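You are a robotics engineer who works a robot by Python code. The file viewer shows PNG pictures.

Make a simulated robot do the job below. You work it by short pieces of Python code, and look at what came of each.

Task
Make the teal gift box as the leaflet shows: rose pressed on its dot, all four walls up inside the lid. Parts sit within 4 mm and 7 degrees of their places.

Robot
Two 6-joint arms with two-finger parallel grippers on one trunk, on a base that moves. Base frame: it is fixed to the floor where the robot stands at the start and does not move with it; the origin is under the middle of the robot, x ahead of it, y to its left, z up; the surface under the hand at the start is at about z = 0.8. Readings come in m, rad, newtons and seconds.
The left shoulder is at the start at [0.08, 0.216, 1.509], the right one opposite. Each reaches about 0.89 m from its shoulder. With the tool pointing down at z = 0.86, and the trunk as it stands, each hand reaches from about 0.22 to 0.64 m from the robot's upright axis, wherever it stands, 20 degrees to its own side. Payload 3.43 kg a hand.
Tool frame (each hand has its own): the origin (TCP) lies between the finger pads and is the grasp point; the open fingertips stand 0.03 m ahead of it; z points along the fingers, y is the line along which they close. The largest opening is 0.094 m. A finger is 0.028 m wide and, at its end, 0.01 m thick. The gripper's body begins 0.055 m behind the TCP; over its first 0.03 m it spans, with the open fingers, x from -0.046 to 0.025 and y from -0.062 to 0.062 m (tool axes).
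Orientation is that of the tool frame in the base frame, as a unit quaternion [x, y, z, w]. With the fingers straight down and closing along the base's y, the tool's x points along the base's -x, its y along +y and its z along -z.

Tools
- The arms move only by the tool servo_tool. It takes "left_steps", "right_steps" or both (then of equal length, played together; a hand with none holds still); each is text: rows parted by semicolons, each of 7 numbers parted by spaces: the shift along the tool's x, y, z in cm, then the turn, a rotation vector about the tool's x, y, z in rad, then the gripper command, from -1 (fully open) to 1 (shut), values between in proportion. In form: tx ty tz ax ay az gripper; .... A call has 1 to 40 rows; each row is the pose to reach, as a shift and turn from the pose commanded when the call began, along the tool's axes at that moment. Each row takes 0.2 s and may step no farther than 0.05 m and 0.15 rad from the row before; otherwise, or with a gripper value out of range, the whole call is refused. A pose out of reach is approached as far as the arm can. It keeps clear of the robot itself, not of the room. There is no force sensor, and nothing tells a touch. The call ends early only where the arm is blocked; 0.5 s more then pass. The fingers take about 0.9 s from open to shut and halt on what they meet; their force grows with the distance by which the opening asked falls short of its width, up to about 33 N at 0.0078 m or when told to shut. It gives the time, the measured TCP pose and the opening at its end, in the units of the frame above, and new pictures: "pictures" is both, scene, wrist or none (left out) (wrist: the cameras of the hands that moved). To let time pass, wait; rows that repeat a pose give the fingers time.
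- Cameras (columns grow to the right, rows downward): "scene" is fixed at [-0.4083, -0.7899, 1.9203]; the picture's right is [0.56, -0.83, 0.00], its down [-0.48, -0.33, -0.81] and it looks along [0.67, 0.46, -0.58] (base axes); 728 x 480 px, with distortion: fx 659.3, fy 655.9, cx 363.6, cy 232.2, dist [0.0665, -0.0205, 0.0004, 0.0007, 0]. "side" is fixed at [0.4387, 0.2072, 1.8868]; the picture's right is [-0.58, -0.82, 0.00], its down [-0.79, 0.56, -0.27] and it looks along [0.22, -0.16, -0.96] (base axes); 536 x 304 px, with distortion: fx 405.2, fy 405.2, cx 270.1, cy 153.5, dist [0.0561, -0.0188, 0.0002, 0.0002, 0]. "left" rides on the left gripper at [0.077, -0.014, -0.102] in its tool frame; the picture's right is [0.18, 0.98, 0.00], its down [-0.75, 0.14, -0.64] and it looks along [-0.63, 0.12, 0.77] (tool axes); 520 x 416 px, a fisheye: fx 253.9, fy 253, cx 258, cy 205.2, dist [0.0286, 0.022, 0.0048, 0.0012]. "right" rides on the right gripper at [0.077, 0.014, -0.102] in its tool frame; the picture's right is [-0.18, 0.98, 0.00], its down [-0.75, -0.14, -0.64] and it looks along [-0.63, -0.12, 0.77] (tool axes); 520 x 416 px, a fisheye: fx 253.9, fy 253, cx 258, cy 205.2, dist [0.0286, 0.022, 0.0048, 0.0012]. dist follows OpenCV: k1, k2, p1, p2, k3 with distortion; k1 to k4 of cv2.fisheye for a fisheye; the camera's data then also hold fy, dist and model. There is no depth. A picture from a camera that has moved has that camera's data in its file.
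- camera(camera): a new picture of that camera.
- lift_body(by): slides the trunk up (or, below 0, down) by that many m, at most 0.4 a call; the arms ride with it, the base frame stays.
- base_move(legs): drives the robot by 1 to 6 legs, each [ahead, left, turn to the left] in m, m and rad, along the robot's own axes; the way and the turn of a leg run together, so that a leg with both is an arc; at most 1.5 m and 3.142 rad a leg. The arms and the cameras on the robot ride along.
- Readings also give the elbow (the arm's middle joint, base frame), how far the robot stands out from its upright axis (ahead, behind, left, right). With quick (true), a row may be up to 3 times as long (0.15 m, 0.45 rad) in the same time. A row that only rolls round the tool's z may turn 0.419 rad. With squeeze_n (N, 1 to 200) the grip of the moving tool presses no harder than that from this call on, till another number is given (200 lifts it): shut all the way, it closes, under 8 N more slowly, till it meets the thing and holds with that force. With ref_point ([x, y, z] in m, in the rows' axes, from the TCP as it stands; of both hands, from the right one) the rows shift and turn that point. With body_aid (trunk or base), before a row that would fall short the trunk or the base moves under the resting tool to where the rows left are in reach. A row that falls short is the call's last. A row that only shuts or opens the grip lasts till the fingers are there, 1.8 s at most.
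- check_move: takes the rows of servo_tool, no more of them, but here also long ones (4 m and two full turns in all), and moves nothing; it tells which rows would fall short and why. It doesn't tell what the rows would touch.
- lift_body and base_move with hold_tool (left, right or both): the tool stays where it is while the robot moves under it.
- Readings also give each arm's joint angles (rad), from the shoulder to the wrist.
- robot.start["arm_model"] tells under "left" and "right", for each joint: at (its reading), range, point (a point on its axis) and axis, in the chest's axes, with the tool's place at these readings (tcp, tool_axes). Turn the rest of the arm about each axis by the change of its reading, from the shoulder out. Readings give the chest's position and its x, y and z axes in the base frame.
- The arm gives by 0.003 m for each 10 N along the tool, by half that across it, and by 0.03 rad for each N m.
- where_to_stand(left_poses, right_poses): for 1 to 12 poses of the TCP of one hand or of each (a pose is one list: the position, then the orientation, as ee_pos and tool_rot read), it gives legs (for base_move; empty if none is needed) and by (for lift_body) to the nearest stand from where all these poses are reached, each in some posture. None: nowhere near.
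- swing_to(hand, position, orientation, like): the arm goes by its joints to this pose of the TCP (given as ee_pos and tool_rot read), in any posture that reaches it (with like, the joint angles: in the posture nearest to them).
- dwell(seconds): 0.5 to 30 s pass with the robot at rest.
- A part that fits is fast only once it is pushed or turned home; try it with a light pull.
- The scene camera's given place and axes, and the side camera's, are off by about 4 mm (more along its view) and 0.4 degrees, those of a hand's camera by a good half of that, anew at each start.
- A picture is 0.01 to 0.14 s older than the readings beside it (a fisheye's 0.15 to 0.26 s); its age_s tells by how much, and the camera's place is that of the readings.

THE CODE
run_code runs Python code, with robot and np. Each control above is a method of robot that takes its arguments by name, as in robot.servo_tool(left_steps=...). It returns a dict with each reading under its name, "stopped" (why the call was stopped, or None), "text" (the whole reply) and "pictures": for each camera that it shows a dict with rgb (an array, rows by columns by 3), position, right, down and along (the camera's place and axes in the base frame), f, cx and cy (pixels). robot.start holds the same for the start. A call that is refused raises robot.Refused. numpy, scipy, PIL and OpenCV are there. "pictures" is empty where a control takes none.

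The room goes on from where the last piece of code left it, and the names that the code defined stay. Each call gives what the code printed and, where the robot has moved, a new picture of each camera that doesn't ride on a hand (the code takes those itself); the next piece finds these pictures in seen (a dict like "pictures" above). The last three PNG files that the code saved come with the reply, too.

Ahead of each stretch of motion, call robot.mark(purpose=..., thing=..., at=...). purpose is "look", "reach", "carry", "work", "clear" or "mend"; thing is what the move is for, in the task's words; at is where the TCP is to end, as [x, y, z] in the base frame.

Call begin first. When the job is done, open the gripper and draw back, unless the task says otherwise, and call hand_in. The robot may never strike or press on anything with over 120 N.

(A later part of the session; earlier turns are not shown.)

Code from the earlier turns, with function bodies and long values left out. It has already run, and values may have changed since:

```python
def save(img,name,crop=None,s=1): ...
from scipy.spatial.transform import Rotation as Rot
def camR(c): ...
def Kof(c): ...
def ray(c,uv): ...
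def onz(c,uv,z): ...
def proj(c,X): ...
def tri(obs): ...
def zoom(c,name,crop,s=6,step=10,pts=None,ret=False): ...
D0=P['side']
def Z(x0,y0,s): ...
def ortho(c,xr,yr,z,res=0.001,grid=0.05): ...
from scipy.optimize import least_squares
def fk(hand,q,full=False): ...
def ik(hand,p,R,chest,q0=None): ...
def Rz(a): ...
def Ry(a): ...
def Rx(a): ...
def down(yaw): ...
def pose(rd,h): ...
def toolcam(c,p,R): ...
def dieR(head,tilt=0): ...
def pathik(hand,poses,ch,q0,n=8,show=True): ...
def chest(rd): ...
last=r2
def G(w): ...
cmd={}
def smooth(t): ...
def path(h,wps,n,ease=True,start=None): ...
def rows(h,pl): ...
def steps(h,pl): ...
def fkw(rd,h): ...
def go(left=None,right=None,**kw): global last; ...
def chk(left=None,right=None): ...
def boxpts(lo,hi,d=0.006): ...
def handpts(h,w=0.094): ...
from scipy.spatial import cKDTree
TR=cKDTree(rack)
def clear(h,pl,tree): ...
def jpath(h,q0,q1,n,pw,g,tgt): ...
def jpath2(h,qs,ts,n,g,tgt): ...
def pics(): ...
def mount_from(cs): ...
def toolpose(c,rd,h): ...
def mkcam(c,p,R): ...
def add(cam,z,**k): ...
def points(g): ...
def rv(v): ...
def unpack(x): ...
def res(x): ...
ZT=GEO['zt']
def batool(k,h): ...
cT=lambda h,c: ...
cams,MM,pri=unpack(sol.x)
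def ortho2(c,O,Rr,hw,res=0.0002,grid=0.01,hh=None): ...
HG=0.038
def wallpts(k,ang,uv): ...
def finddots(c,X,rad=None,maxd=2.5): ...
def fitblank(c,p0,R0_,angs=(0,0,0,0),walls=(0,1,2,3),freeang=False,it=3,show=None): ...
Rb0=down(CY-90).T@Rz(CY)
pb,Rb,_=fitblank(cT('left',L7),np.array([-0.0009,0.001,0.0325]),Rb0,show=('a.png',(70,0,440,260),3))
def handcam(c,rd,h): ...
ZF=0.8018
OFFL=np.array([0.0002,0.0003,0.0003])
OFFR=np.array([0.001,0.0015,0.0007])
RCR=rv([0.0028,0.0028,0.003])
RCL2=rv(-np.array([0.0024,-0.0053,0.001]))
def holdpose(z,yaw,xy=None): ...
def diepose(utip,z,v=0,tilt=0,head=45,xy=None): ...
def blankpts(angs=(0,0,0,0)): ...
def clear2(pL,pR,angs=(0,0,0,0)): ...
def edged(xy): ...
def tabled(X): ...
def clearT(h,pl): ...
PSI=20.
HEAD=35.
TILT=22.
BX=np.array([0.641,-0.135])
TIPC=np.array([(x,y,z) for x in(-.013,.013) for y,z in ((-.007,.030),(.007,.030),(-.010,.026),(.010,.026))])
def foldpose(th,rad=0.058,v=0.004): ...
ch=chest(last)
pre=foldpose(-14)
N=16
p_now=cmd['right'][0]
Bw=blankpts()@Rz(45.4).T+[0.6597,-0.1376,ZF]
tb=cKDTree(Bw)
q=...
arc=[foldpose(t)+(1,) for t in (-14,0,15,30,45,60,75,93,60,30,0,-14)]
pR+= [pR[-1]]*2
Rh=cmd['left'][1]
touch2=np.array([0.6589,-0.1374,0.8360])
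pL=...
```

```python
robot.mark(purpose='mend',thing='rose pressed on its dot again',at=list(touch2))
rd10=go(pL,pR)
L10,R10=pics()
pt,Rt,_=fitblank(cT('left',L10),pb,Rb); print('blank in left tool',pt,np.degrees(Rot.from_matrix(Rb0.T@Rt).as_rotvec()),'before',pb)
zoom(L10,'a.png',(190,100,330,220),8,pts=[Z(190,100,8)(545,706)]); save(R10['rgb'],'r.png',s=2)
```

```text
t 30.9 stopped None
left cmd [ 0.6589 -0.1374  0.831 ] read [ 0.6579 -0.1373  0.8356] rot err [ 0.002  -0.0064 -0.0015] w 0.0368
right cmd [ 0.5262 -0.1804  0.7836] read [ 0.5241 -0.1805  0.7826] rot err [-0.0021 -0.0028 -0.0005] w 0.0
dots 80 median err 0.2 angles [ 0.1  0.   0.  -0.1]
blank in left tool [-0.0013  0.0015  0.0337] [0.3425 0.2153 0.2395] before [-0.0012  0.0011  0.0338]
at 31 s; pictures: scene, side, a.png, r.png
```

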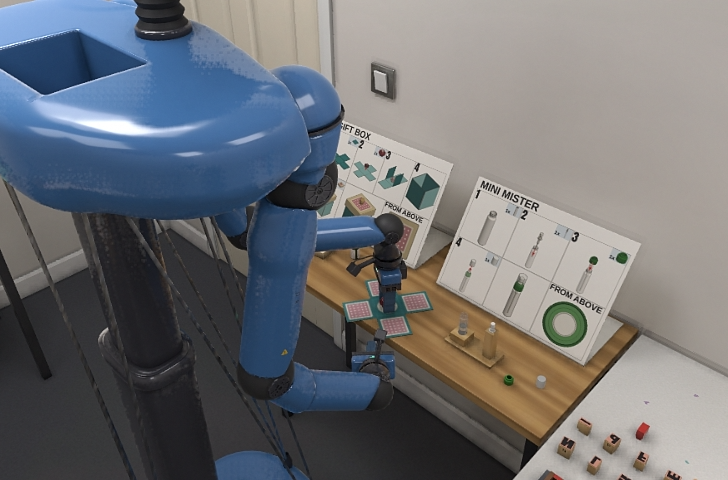

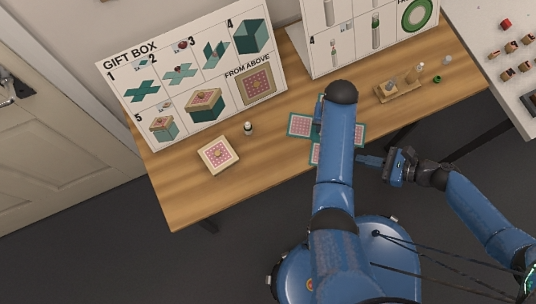

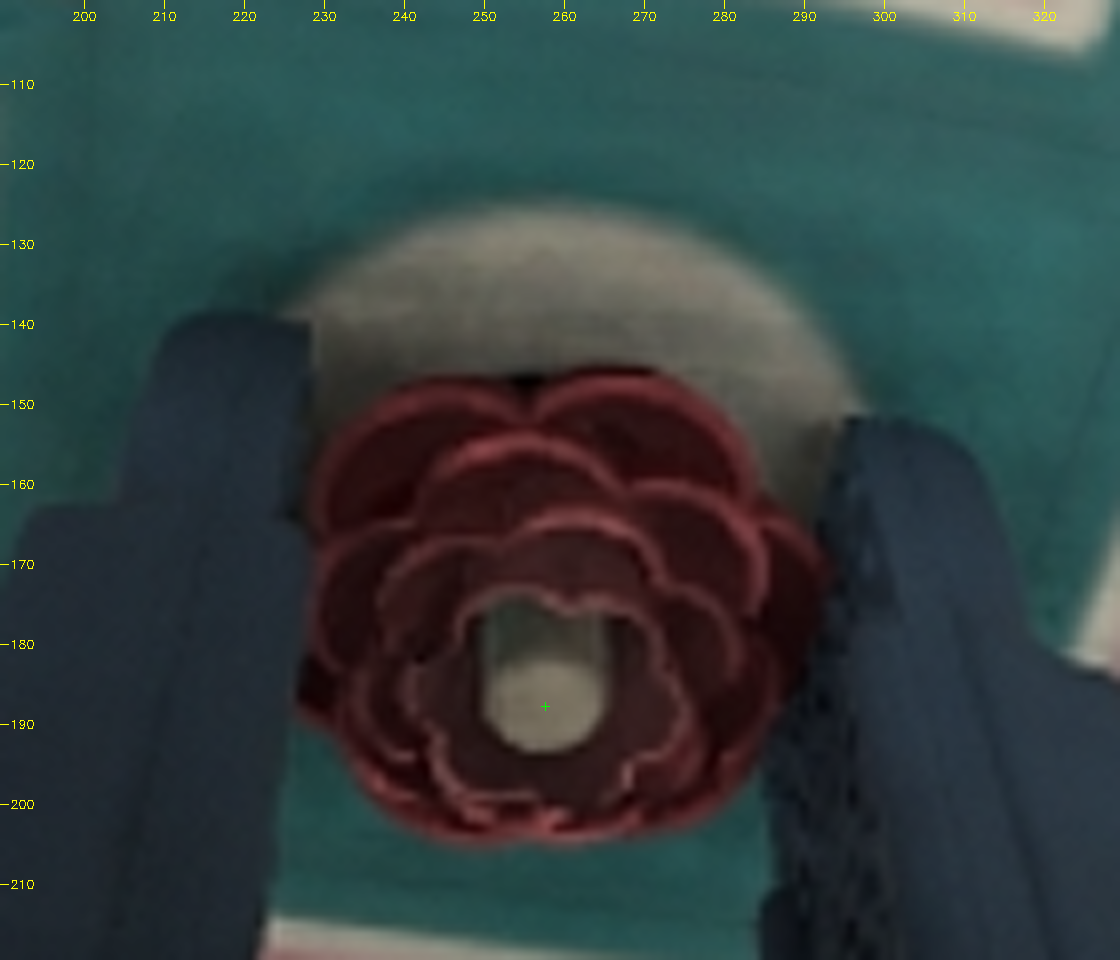

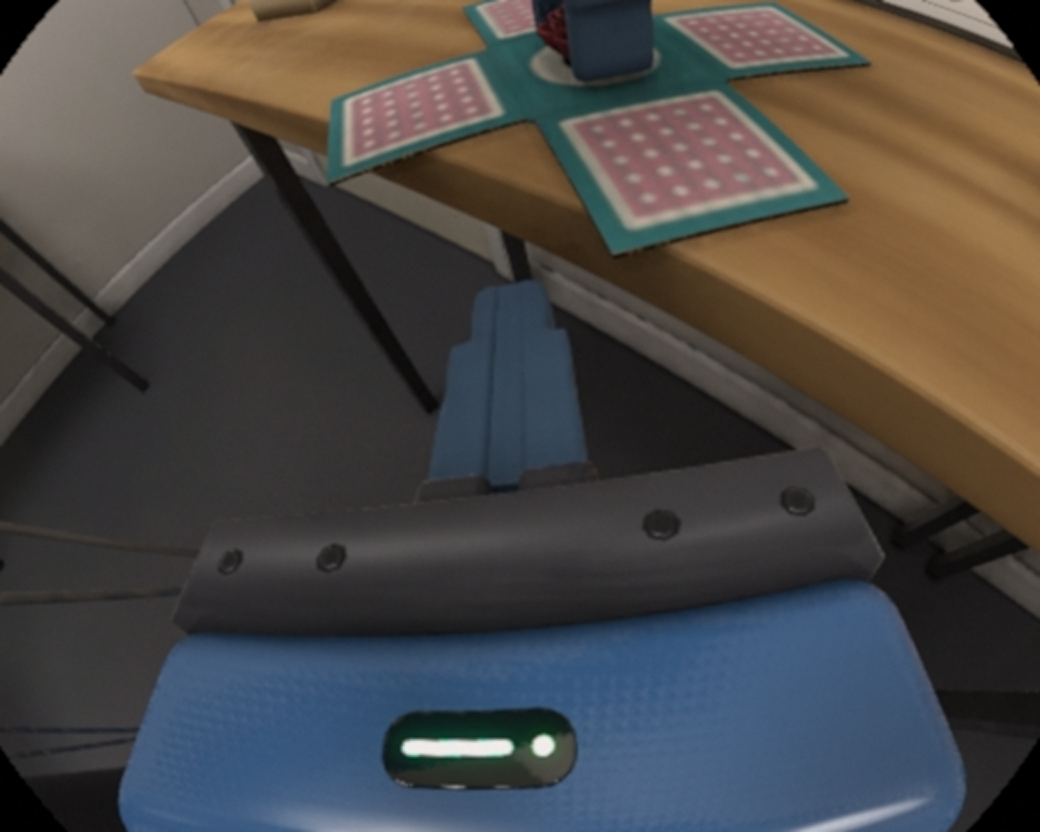

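```python
pb,Rb=pt,Rt
robot.mark(purpose='carry',thing='blank, first wall over the table edge',at=list(holdpose(ZF,PSI+90)[0]))
def turnrows(y0,y1,xy0,xy1,n,h=0.008,zend=0.004):
    o=[]
    for t in np.linspace(0,1,n+1)[1:]:
        s=0.35*t+0.65*smooth(t)
        z=ZF+h if t<0.8 else ZF+h+(zend-h)*(t-0.8)/0.2
        o.append(holdpose(z,y0+(y1-y0)*s,np.array(xy0)*(1-s)+np.array(xy1)*s)+(1.0,))
    return o
xy0=(cmd['left'][0]-OFFL+(RCL2.T@cmd['left'][1])@pb)[:2]; y0=np.degrees(np.arctan2(*((RCL2.T@cmd['left'][1])@Rb)[[1,0],0])); print(xy0,y0)
pL=[(touch2+[0,0,z],Rh,1.0) for z in (0,0.004,0.008)]+turnrows(y0,PSI+90,xy0,BX,12)
chk(pL); print(clear2(pL,[tuple(cmd['right'])]*len(pL)))
rd11=go(pL)
L11,R11=pics()
pt,Rt,_=fitblank(cT('left',L11),pb,Rb); print('blank in left tool',pt,np.degrees(Rot.from_matrix(Rb0.T@Rt).as_rotvec()),'before',pb)
save(L11['rgb'],'l.png',s=2); save(R11['rgb'],'r.png',s=2)
```

```text
[ 0.6608 -0.1376] 45.46159848507676
L step (np.float64(0.0050000000000000044), 0.12352675941990832)
every row is in reach
[[0.0184 0.0204 0.023  0.0249 0.0299 0.0375 0.0365 0.0293 0.0237 0.0182 0.0161 0.0147 0.0139 0.0128 0.0115]
 [0.076  0.0772 0.0786 0.0778 0.077  0.0763 0.0759 0.0759 0.0764 0.0728 0.0678 0.0644 0.0622 0.0607 0.0598]]
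t 34.3 stopped None
left cmd [ 0.6404 -0.1367  0.8398] read [ 0.6391 -0.1366  0.8406] rot err [ 0.0015 -0.0042 -0.0001] w 0.0368
dots 80 median err 0.21 angles [ 0.1  0.   0.  -0. ]
blank in left tool [-0.0013  0.0015  0.0338] [0.3367 0.1624 0.2475] before [-0.0013  0.0015  0.0337]
at 34 s; pictures: scene, side, l.png, r.png
```

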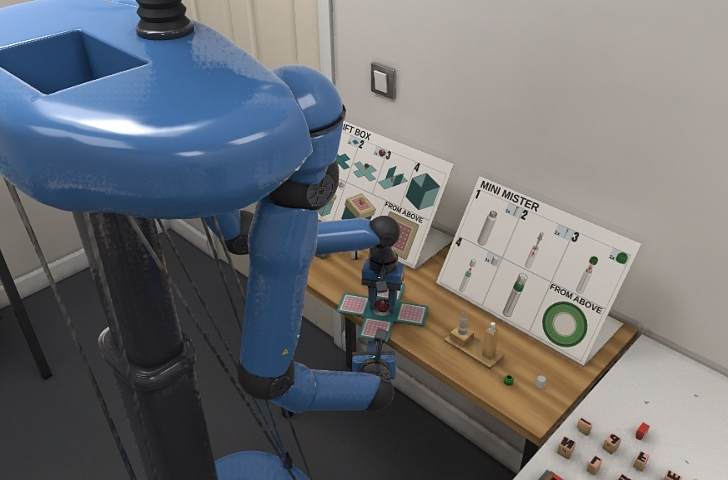

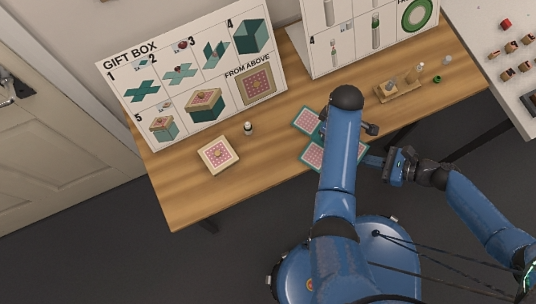

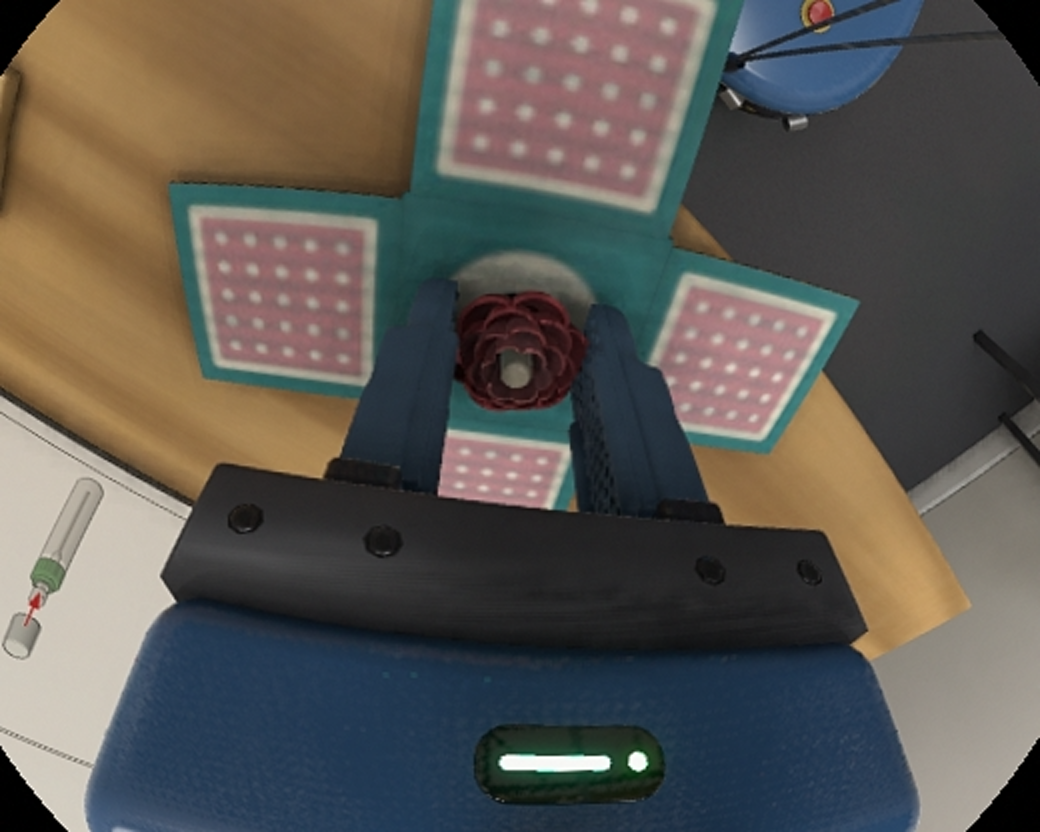

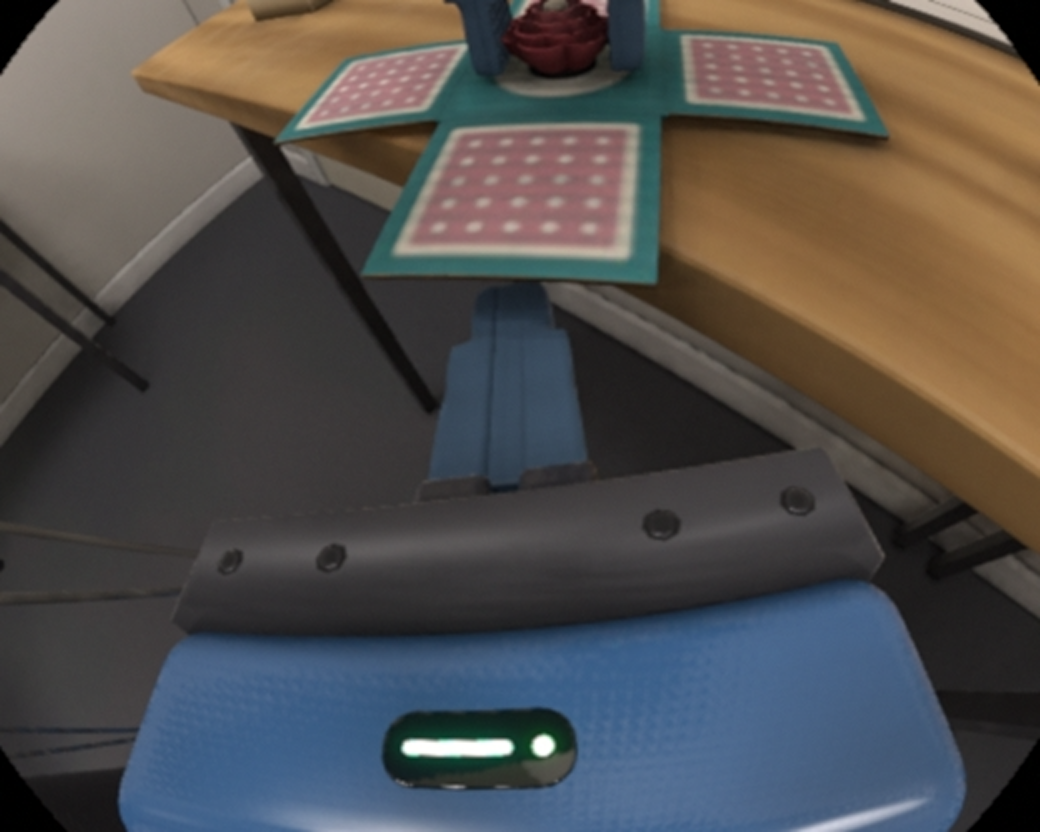

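```python
def blank_by_right(Rc,yaw,z,angs=(0,0,0,0),walls=(0,1,2,3),freeang=False,show=None):
    """blank pose in the world as implied by the right hand's commanded pose"""
    p,R=cmd['right'][0]-OFFR,RCR.T@cmd['right'][1]
    c=mkcam(Rc,p+R@MM['right'][0],R@MM['right'][1])
    a,b,an=fitblank(c,np.r_[BX,z],Rz(yaw),angs=angs,walls=walls,freeang=freeang,it=4,show=show)
    print('blank - plan',(a-np.r_[BX,z]),'in fold axes',Rz(PSI).T@(a-np.r_[BX,z]),'rot',np.degrees(Rot.from_matrix(b@Rz(yaw).T).as_rotvec()))
    return a,b,an
_=blank_by_right(R11,PSI+90,ZF+0.004,walls=(0,1,2),show=('a.png',(130,0,450,180),4))
```

```text
dots 69 median err 0.15 angles [ 0.1 -0.   0.1  0. ]
blank - plan [ 0.0006 -0.0007  0.0011] in fold axes [ 0.0003 -0.0009  0.0011] rot [ 0.1037  0.1362 -0.2808]
at 34 s; pictures: a.png
```

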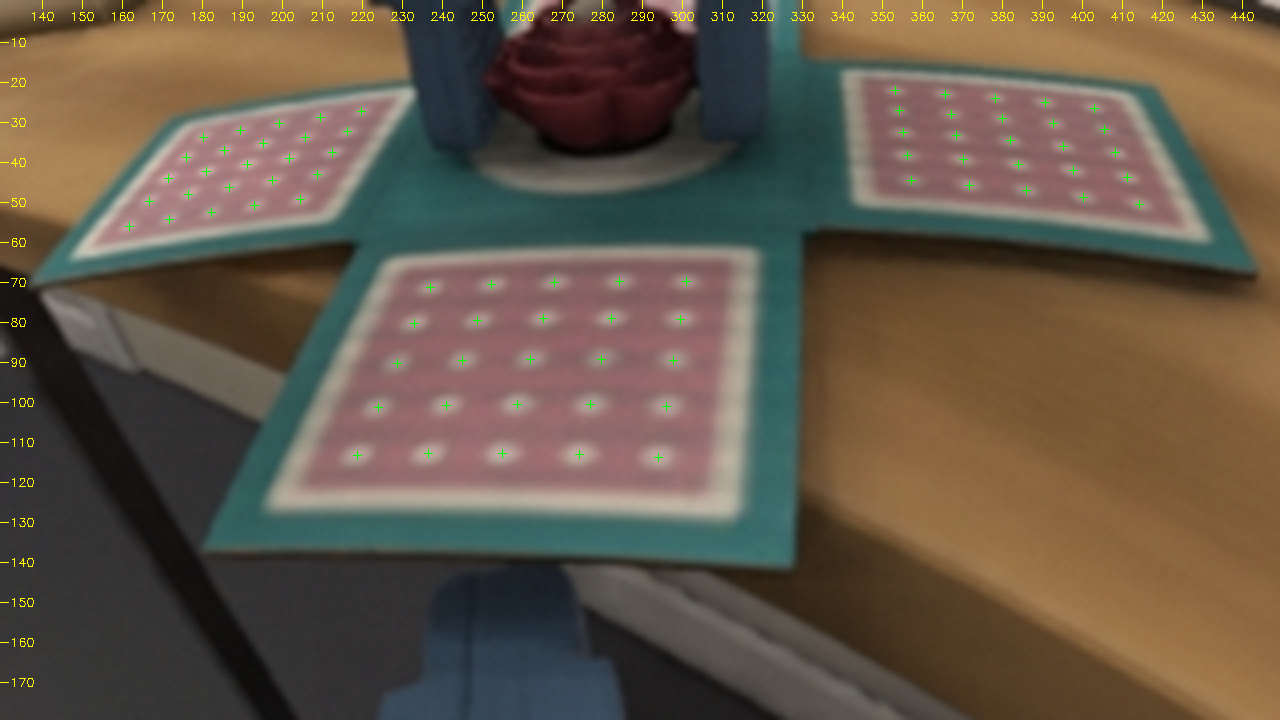

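```python
PRESS=0.0022
def foldrows(t0,t1,n):
    return [foldpose(t0+(t1-t0)*(0.35*t+0.65*smooth(t)))+(1.0,) for t in np.linspace(0,1,n+1)[1:]]
yaw=PSI+90
pR=[foldpose(-14)+(1.0,),foldpose(-12)+(1.0,)]+foldrows(-12,93,13); pR+=[pR[-1]]
pL=[holdpose(ZF+0.0005,yaw)+(1.0,)]+[holdpose(ZF-PRESS,yaw)+(1.0,)]*(len(pR)-1)
print(clear2(pL,pR)[1].min())
robot.mark(purpose='work',thing='fold the first wall up',at=list(pR[-1][0]))
rd12=go(pL,pR)
L12,R12=pics()
save(L12['rgb'],'l.png',s=2); save(R12['rgb'],'r.png',s=2)
```

```text
0.01230456163179266
t 38.4 stopped None
left cmd [ 0.6404 -0.1367  0.8336] read [ 0.6402 -0.1376  0.8363] rot err [-0.0002 -0.0065 -0.0001] w 0.0368
right cmd [ 0.5782 -0.1615  0.8598] read [ 0.576  -0.1623  0.858 ] rot err [-0.0021 -0.0028 -0.0005] w 0.0
at 38 s; pictures: scene, side, l.png, r.png
```

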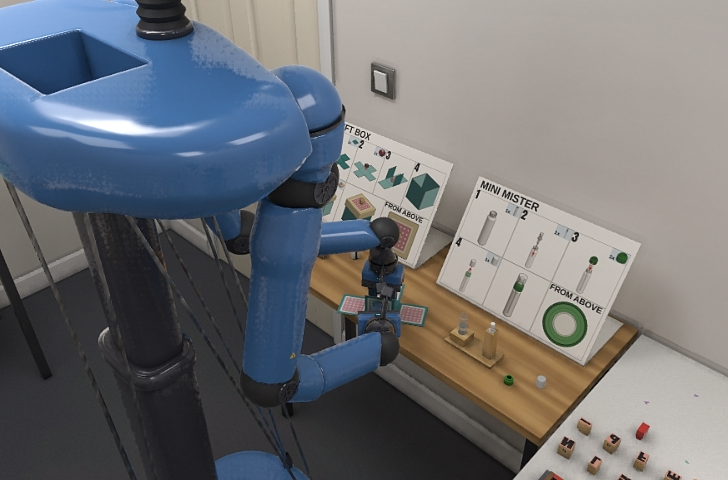

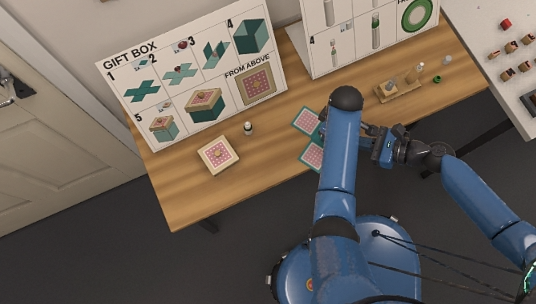

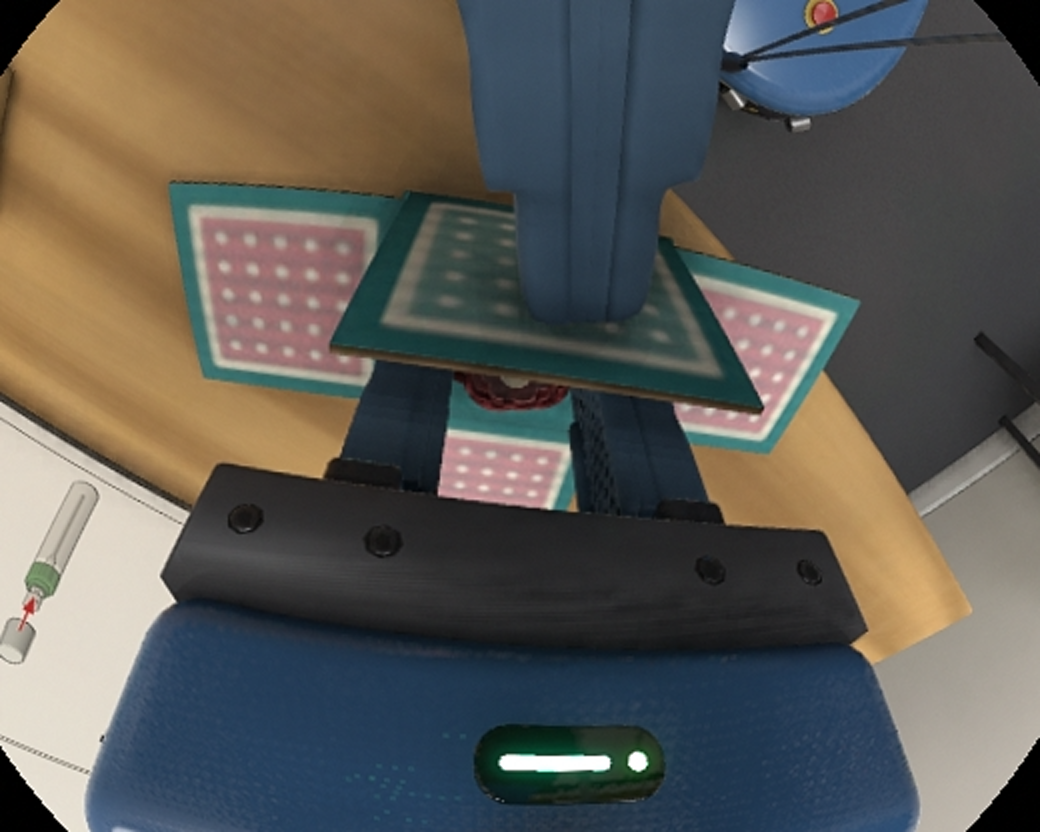

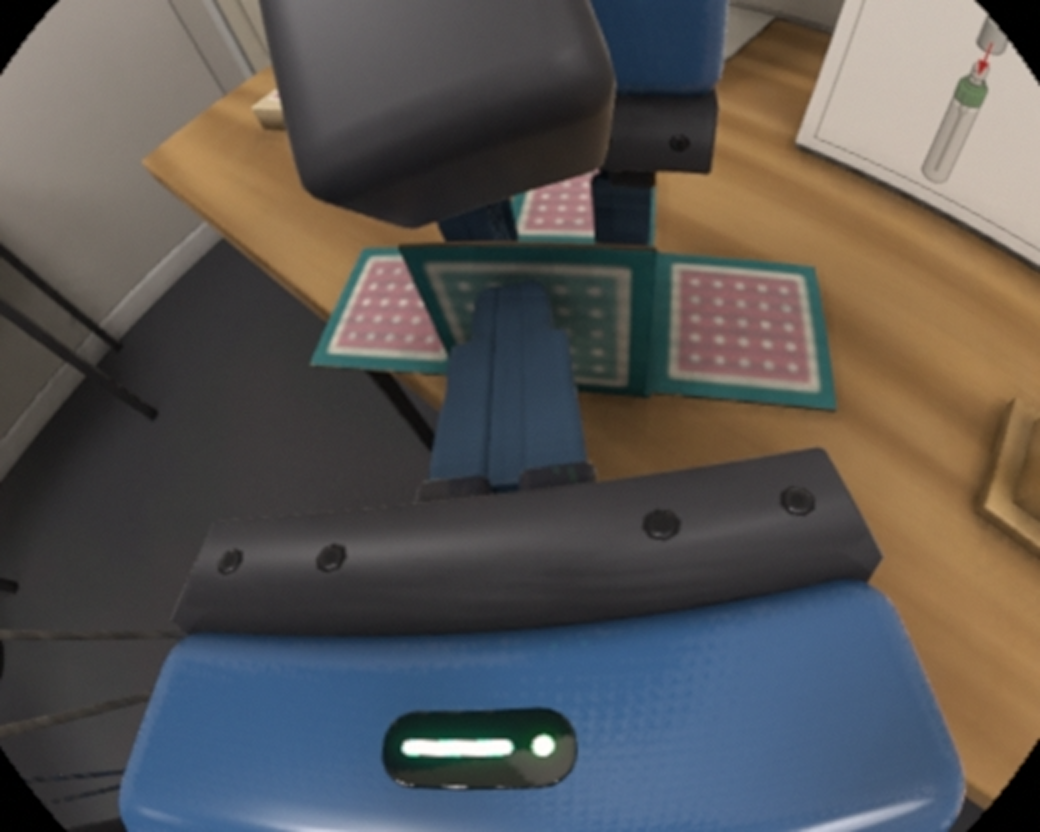

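```python
def blankcam(c):
    """left camera expressed in the blank's frame"""
    return mkcam(c,Rb.T@(MM['left'][0]-pb),Rb.T@MM['left'][1])
def wallangle(cb,k,uvs,th=0.0006,H=0.072):
    """uvs: [(side,+1/-1, (u,v))] top corners"""
    def f(x):
        a=np.radians(x[0]); o=[]
        for sg,uv in uvs:
            X=wallpts(k,x[0],[(H,sg*0.0362)])[0]+Rz(90*k)@[np.sin(a)*th,0,-np.cos(a)*th]
            o+=list(proj(cb,X)[0]-np.array(uv))
        return o
    s=least_squares(f,[85.]); return round(s.x[0],1),np.round(s.fun,1)
print(wallangle(blankcam(L12),1,[(1,(165.3,173.7)),(-1,(381.0,204.5))]))
pR=[foldpose(t)+(1.0,) for t in (89,83,76,72,72)]
rd13=go(right=pR)
L13,R13=pics()
save(L13['rgb'],'l.png',s=2); save(R13['rgb'],'r.png',s=2)
```

```text
(np.float64(92.8), array([-2.6, -0.4,  0.3,  0.9]))
t 39.5 stopped None
right cmd [ 0.5587 -0.1686  0.8559] read [ 0.5557 -0.1696  0.8556] rot err [-0.0006 -0.0023  0.0005] w 0.0
at 40 s; pictures: scene, side, l.png, r.png
```

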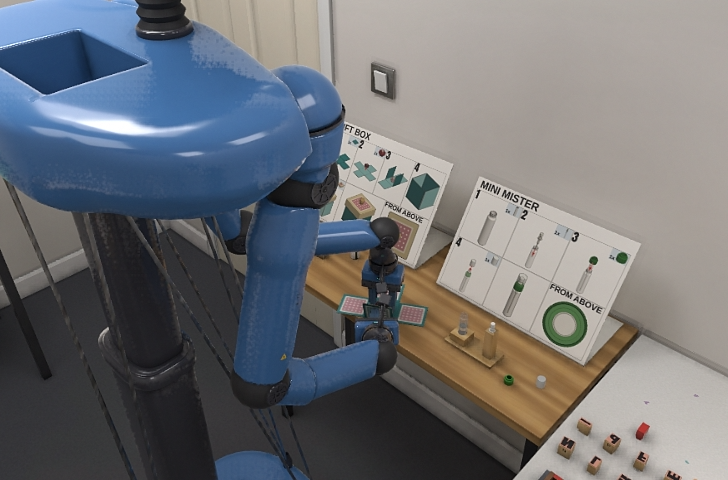

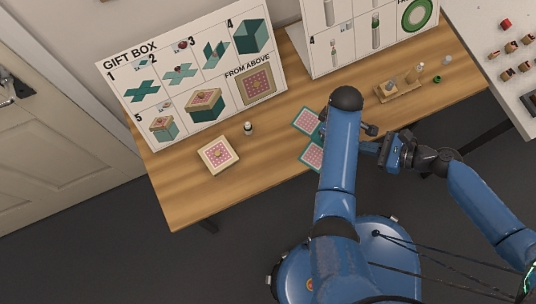

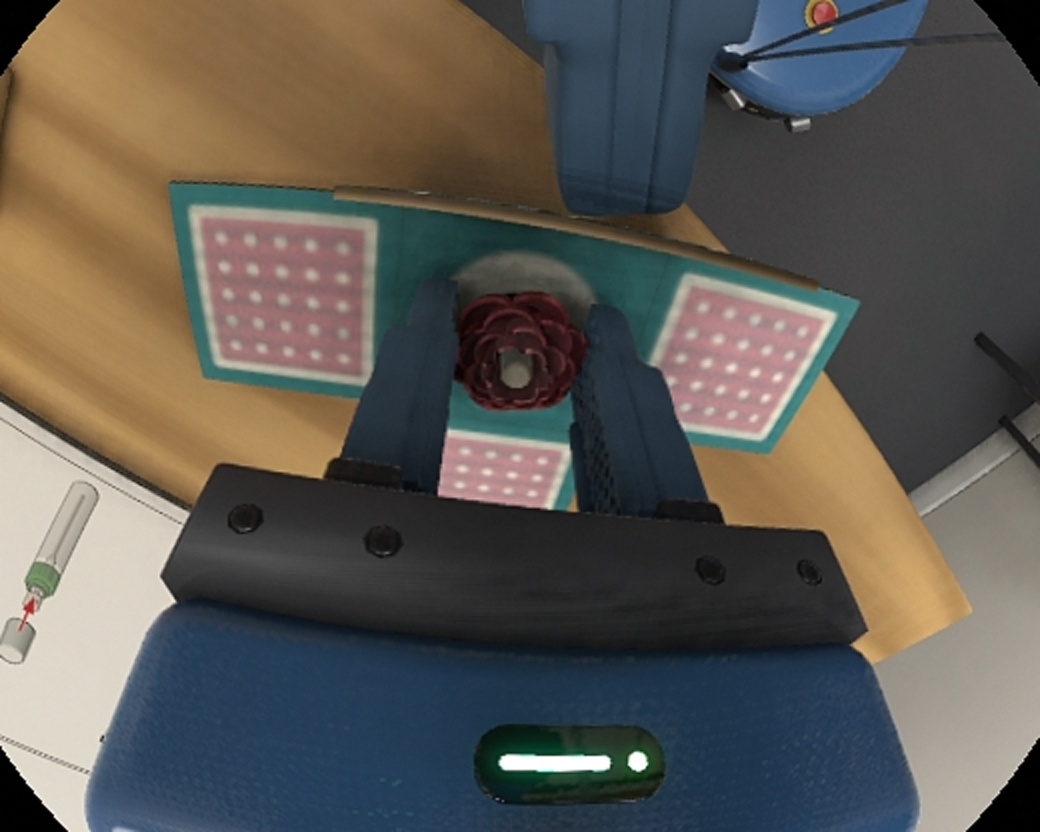

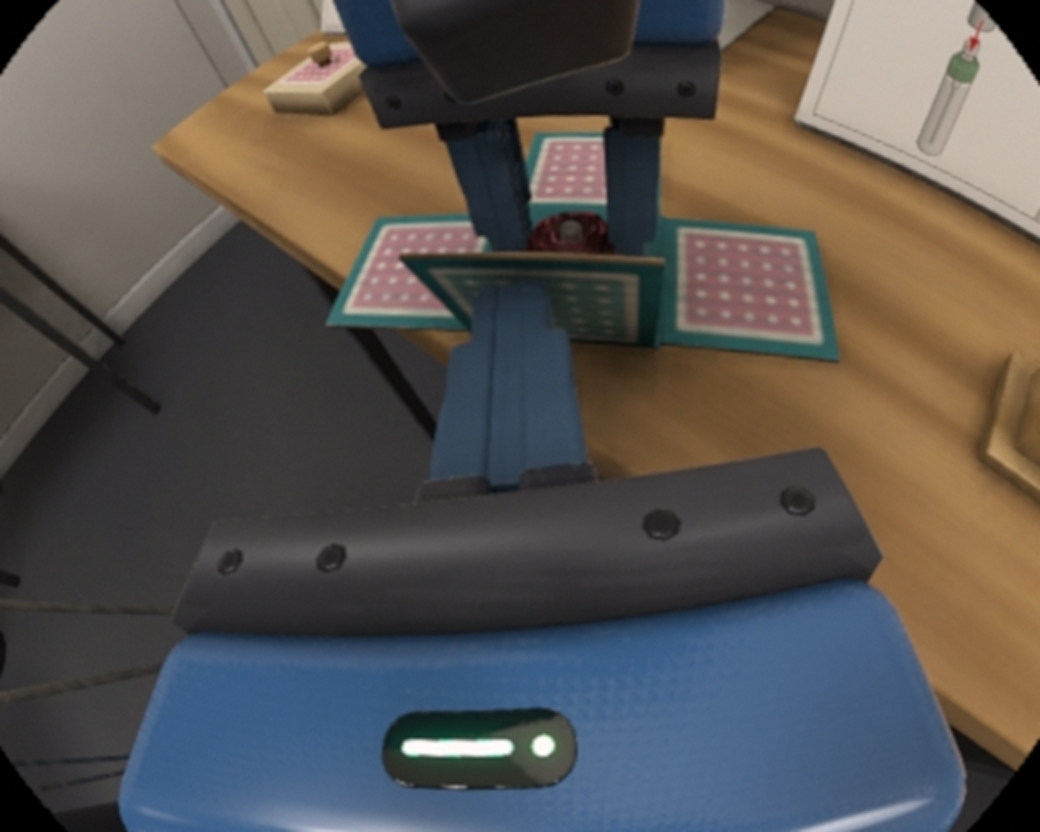

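```python
print(wallangle(blankcam(L13),1,[(1,(167.0,95.7)),(-1,(409.0,142.0))]))
pR=[foldpose(t)+(1.0,) for t in (66,57,48,42,40,40)]
rd14=go(right=pR)
L14,R14=pics()
save(L14['rgb'],'l.png',s=2); save(R14['rgb'],'r.png',s=2)
```

```text
(np.float64(74.0), array([-2.2, -0.9, -0. ,  0.8]))
t 40.9 stopped None
right cmd [ 0.535  -0.1772  0.8372] read [ 0.5333 -0.1775  0.8366] rot err [-0.0006 -0.0023  0.0005] w 0.0
at 41 s; pictures: scene, side, l.png, r.png
```

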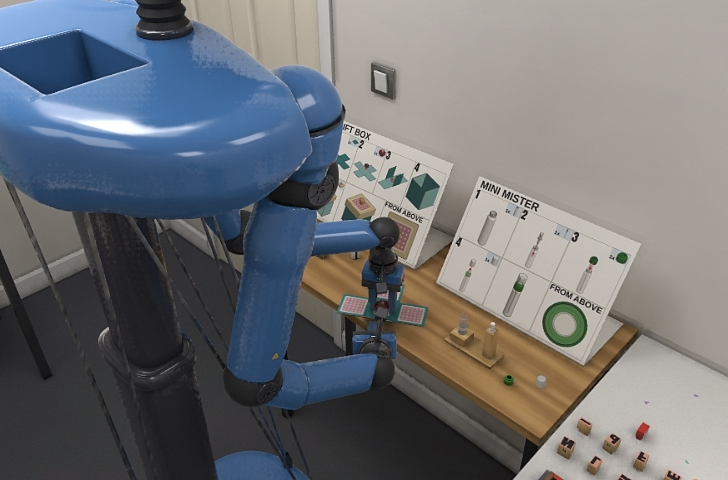

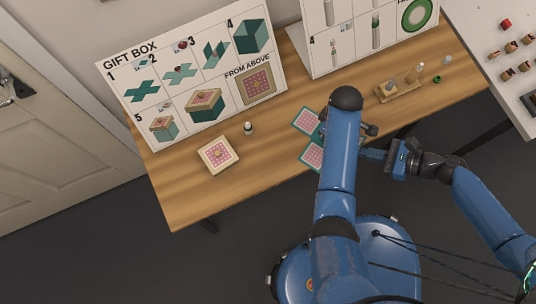

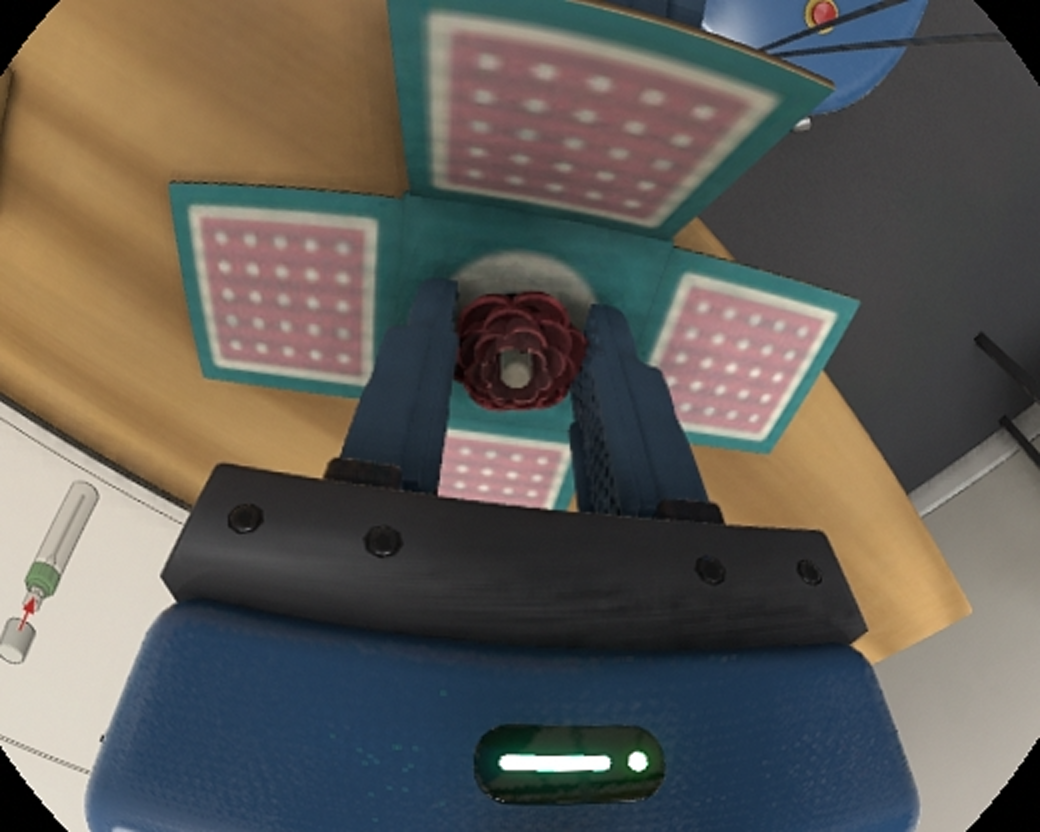

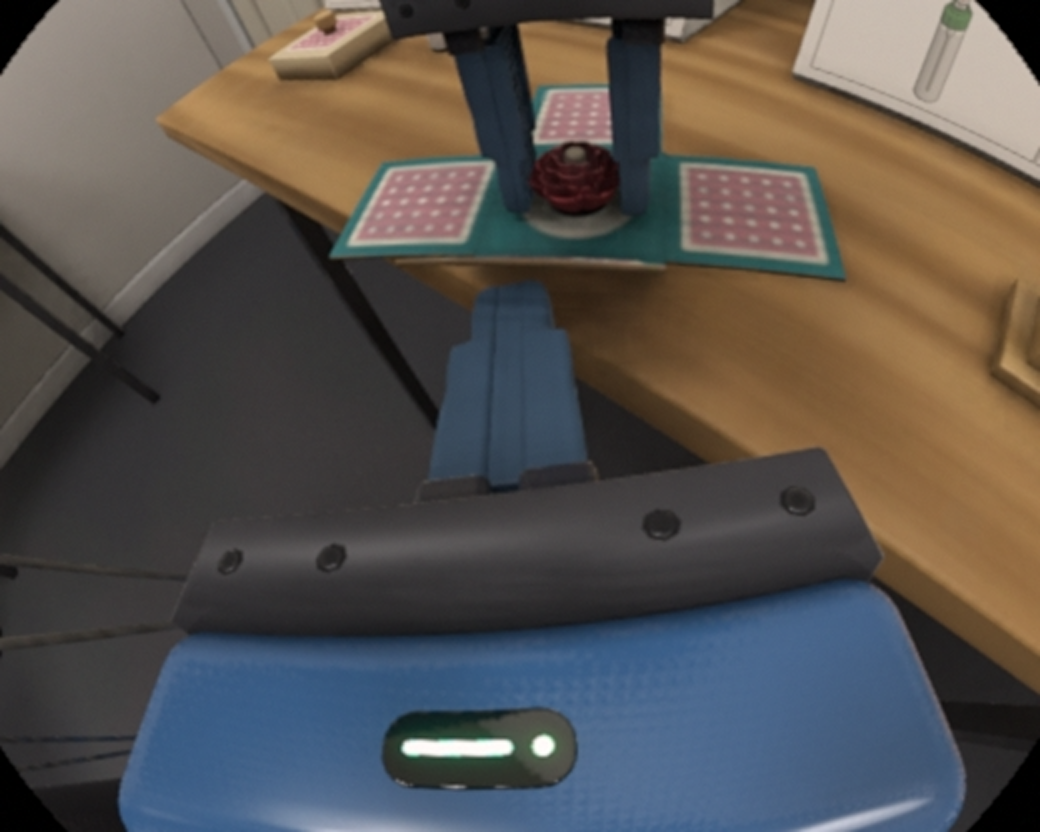

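```python
pt,Rt,an=fitblank(cT('left',L14),pb,Rb,angs=(0,48,0,0),freeang=True,it=4,show=('a.png',(150,0,440,150),4)); print(pt)
print(wallangle(blankcam(L14),1,[(-1,(416.0,43.0))]))
p,R=cmd['right'][0]-OFFR,RCR.T@cmd['right'][1]
def rightcam_blank(c,yaw):
    p,R=cmd['right'][0]-OFFR,RCR.T@cmd['right'][1]; W=Rz(yaw); o=np.r_[BX,ZF]+[0.0006,-0.0007,0.0011]
    return mkcam(c,W.T@(p+R@MM['right'][0]-o),W.T@R@MM['right'][1])
cb=rightcam_blank(R14,PSI+90)
print(wallangle(cb,1,[(1,(332.0,133.0)),(-1,(197.5,131.0))]))
zoom(R14,'b.png',(180,90,350,190),7,pts=proj(cb,np.vstack([wallpts(1,a,[(0.072,.036),(0.072,-.036)]) for a in (40,45,50,55)])))
zoom(seen['side'],'c.png',(300,100,420,190),9)
```

```text
dots 86 median err 0.22 angles [ 0.5 46.5 -0.1 -0.3]
[-0.0013  0.0016  0.0338]
(np.float64(46.0), array([ 1.1, -0.2]))
(np.float64(44.9), array([-3. ,  0.4, -4.2, -0.5]))
at 41 s; pictures: a.png, b.png, c.png
```

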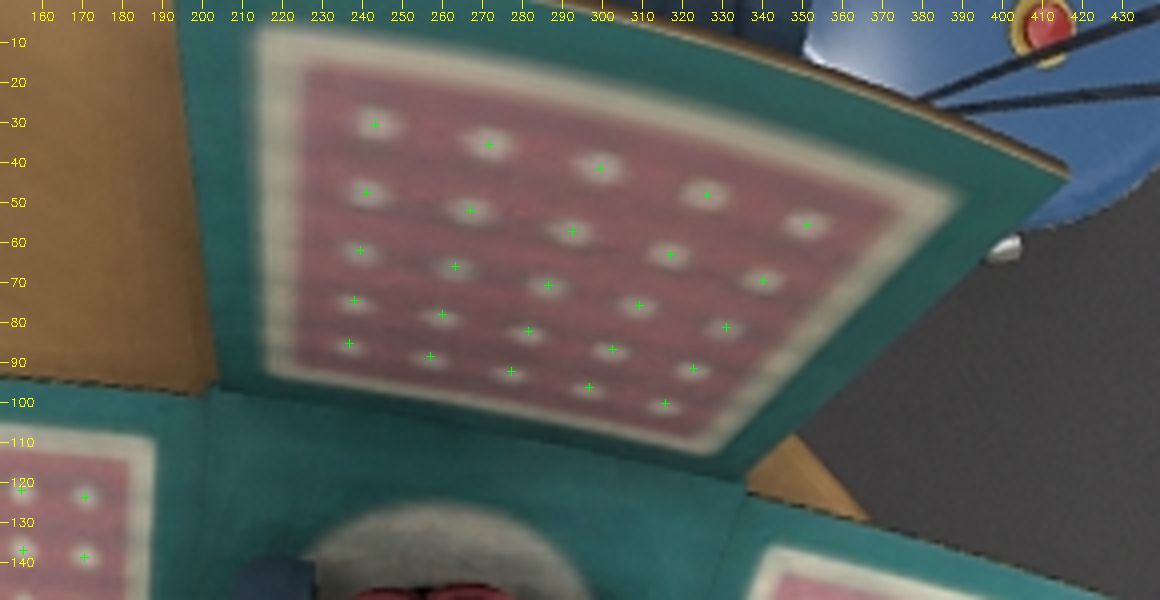

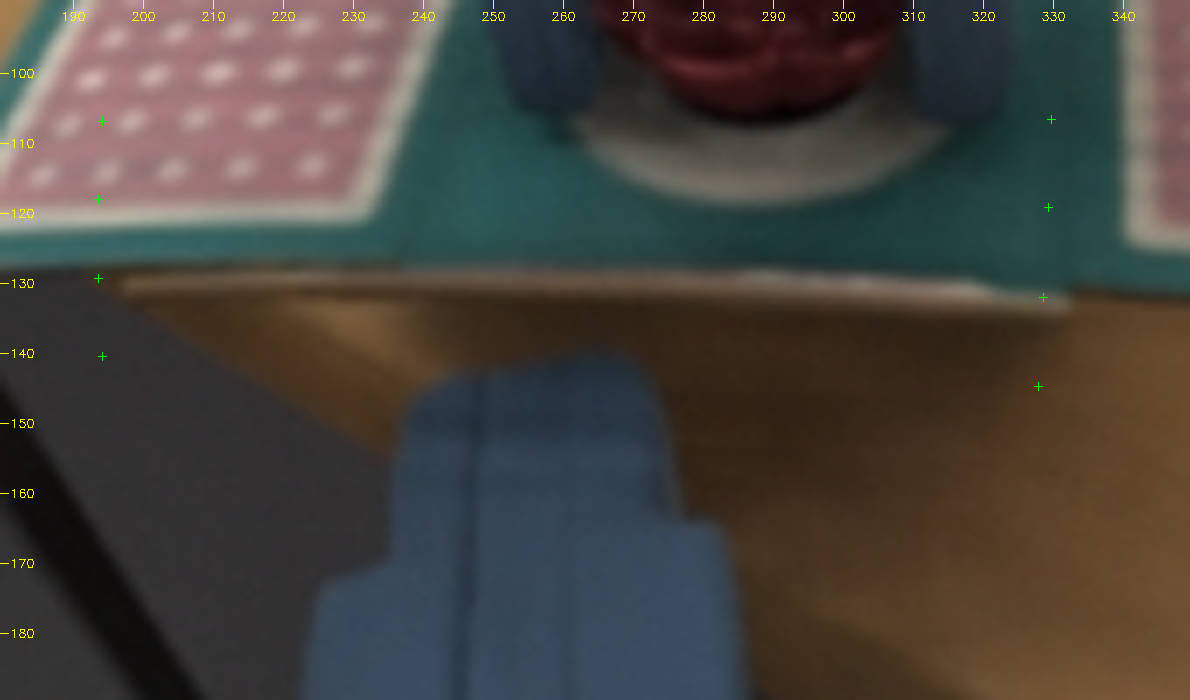

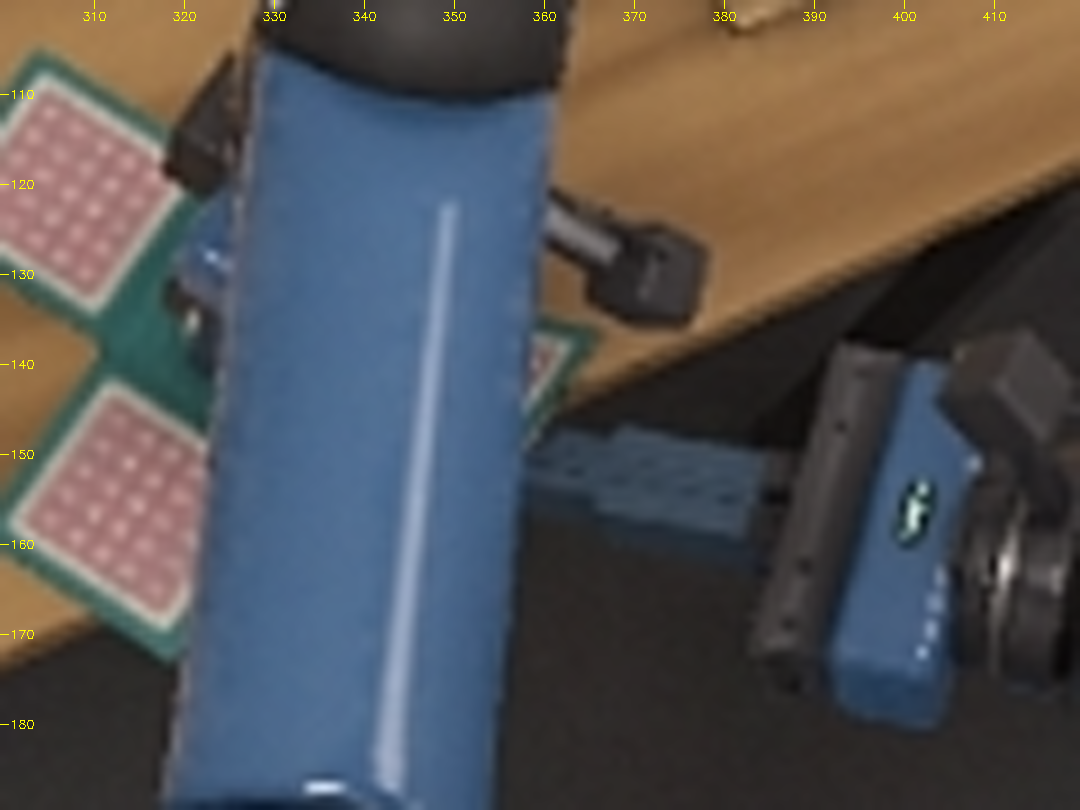

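```python
q=robot.dwell(seconds=1.5); print(q['time'])
L15,R15=pics()
pt,Rt,an=fitblank(cT('left',L15),pb,Rb,angs=(0,45,0,0),freeang=True,it=4)
save(L15['rgb'],'l.png',s=1); zoom(D0,'a.png',(165,10,290,100),10)
```

```text
42.4
dots 86 median err 0.23 angles [ 0.5 46.5 -0.1 -0.3]
at 42 s; pictures: scene, side, l.png, a.png
```

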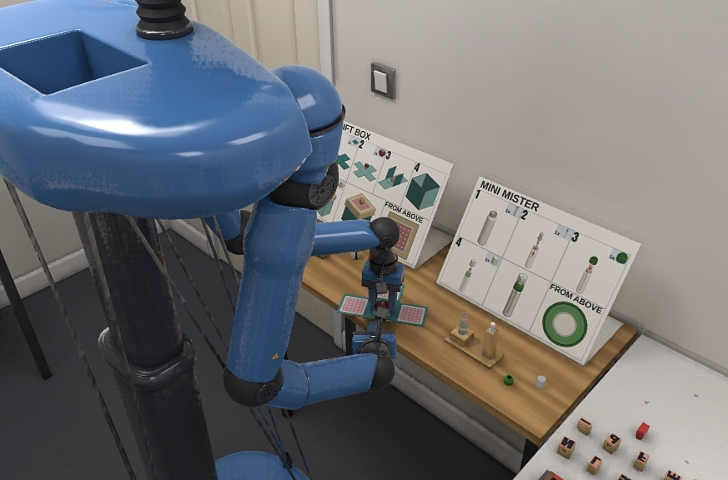

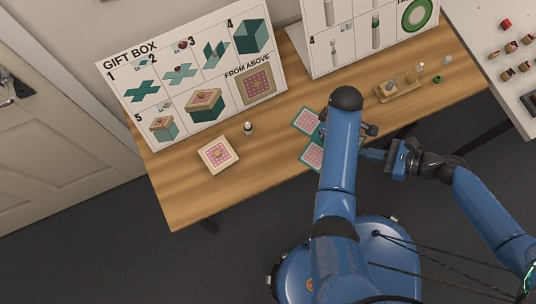

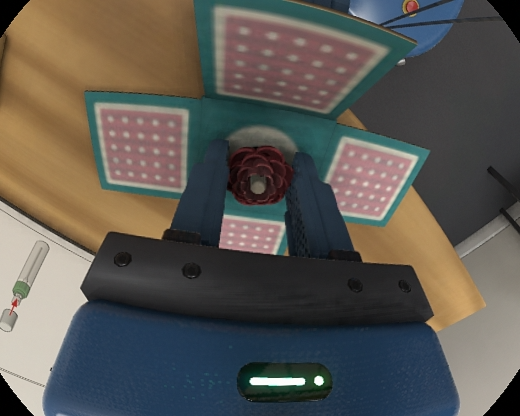

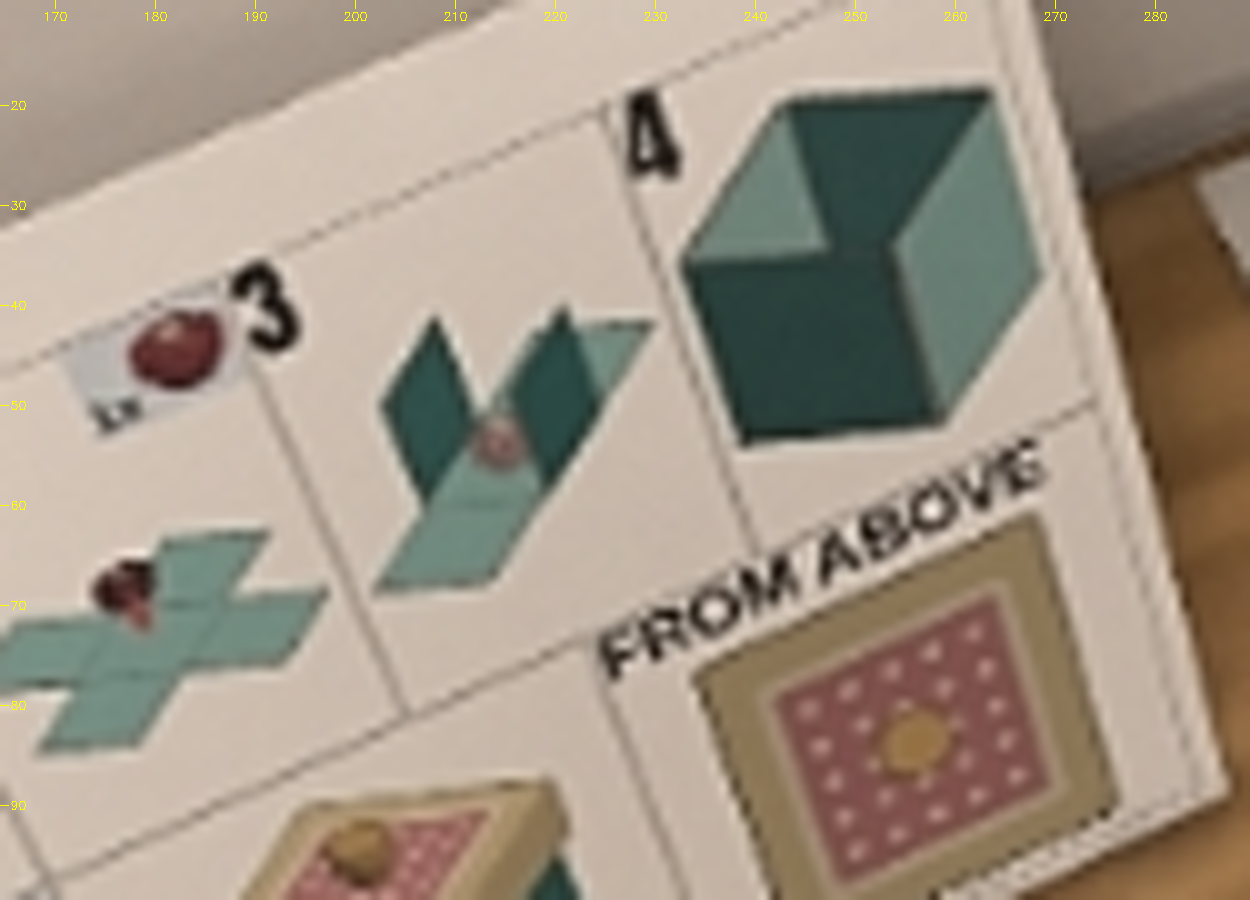

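```python
def foldpose(th,rad=0.058,v=0.004,tilt=None,head=None):
    if tilt is None: tilt=float(np.interp(th,[40,95],[TILT,9]))
    R=dieR(HEAD if head is None else head,tilt); a=np.radians(th); W=Rz(PSI)
    e=W@[-np.cos(a),0,np.sin(a)]; n=W@[np.sin(a),0,np.cos(a)]
    P=np.r_[BX,ZF]+W@[-HG,v,0]+e*rad-n*0.0012
    T=TIPC@R.T; top=R@[0.013,0,0.030]
    p=P-top-n*((T@n).max()-top@n)
    return p+OFFR,RCR@R
pR=foldrows(40,106,9)
print(clear2([tuple(cmd['left'])]*len(pR),pR)[1]); print(clearT('right',pR)); chk(right=pR)
```

```text
[0.0475 0.0466 0.0447 0.0415 0.0369 0.0289 0.0214 0.0165 0.0142]
[0.0189 0.0205 0.0239 0.0282 0.0224 0.0174 0.0144 0.014  0.0138]
R step (np.float64(0.009555559432457693), 0.039963012173236154)
every row is in reach
at 42 s; pictures: scene, side
```

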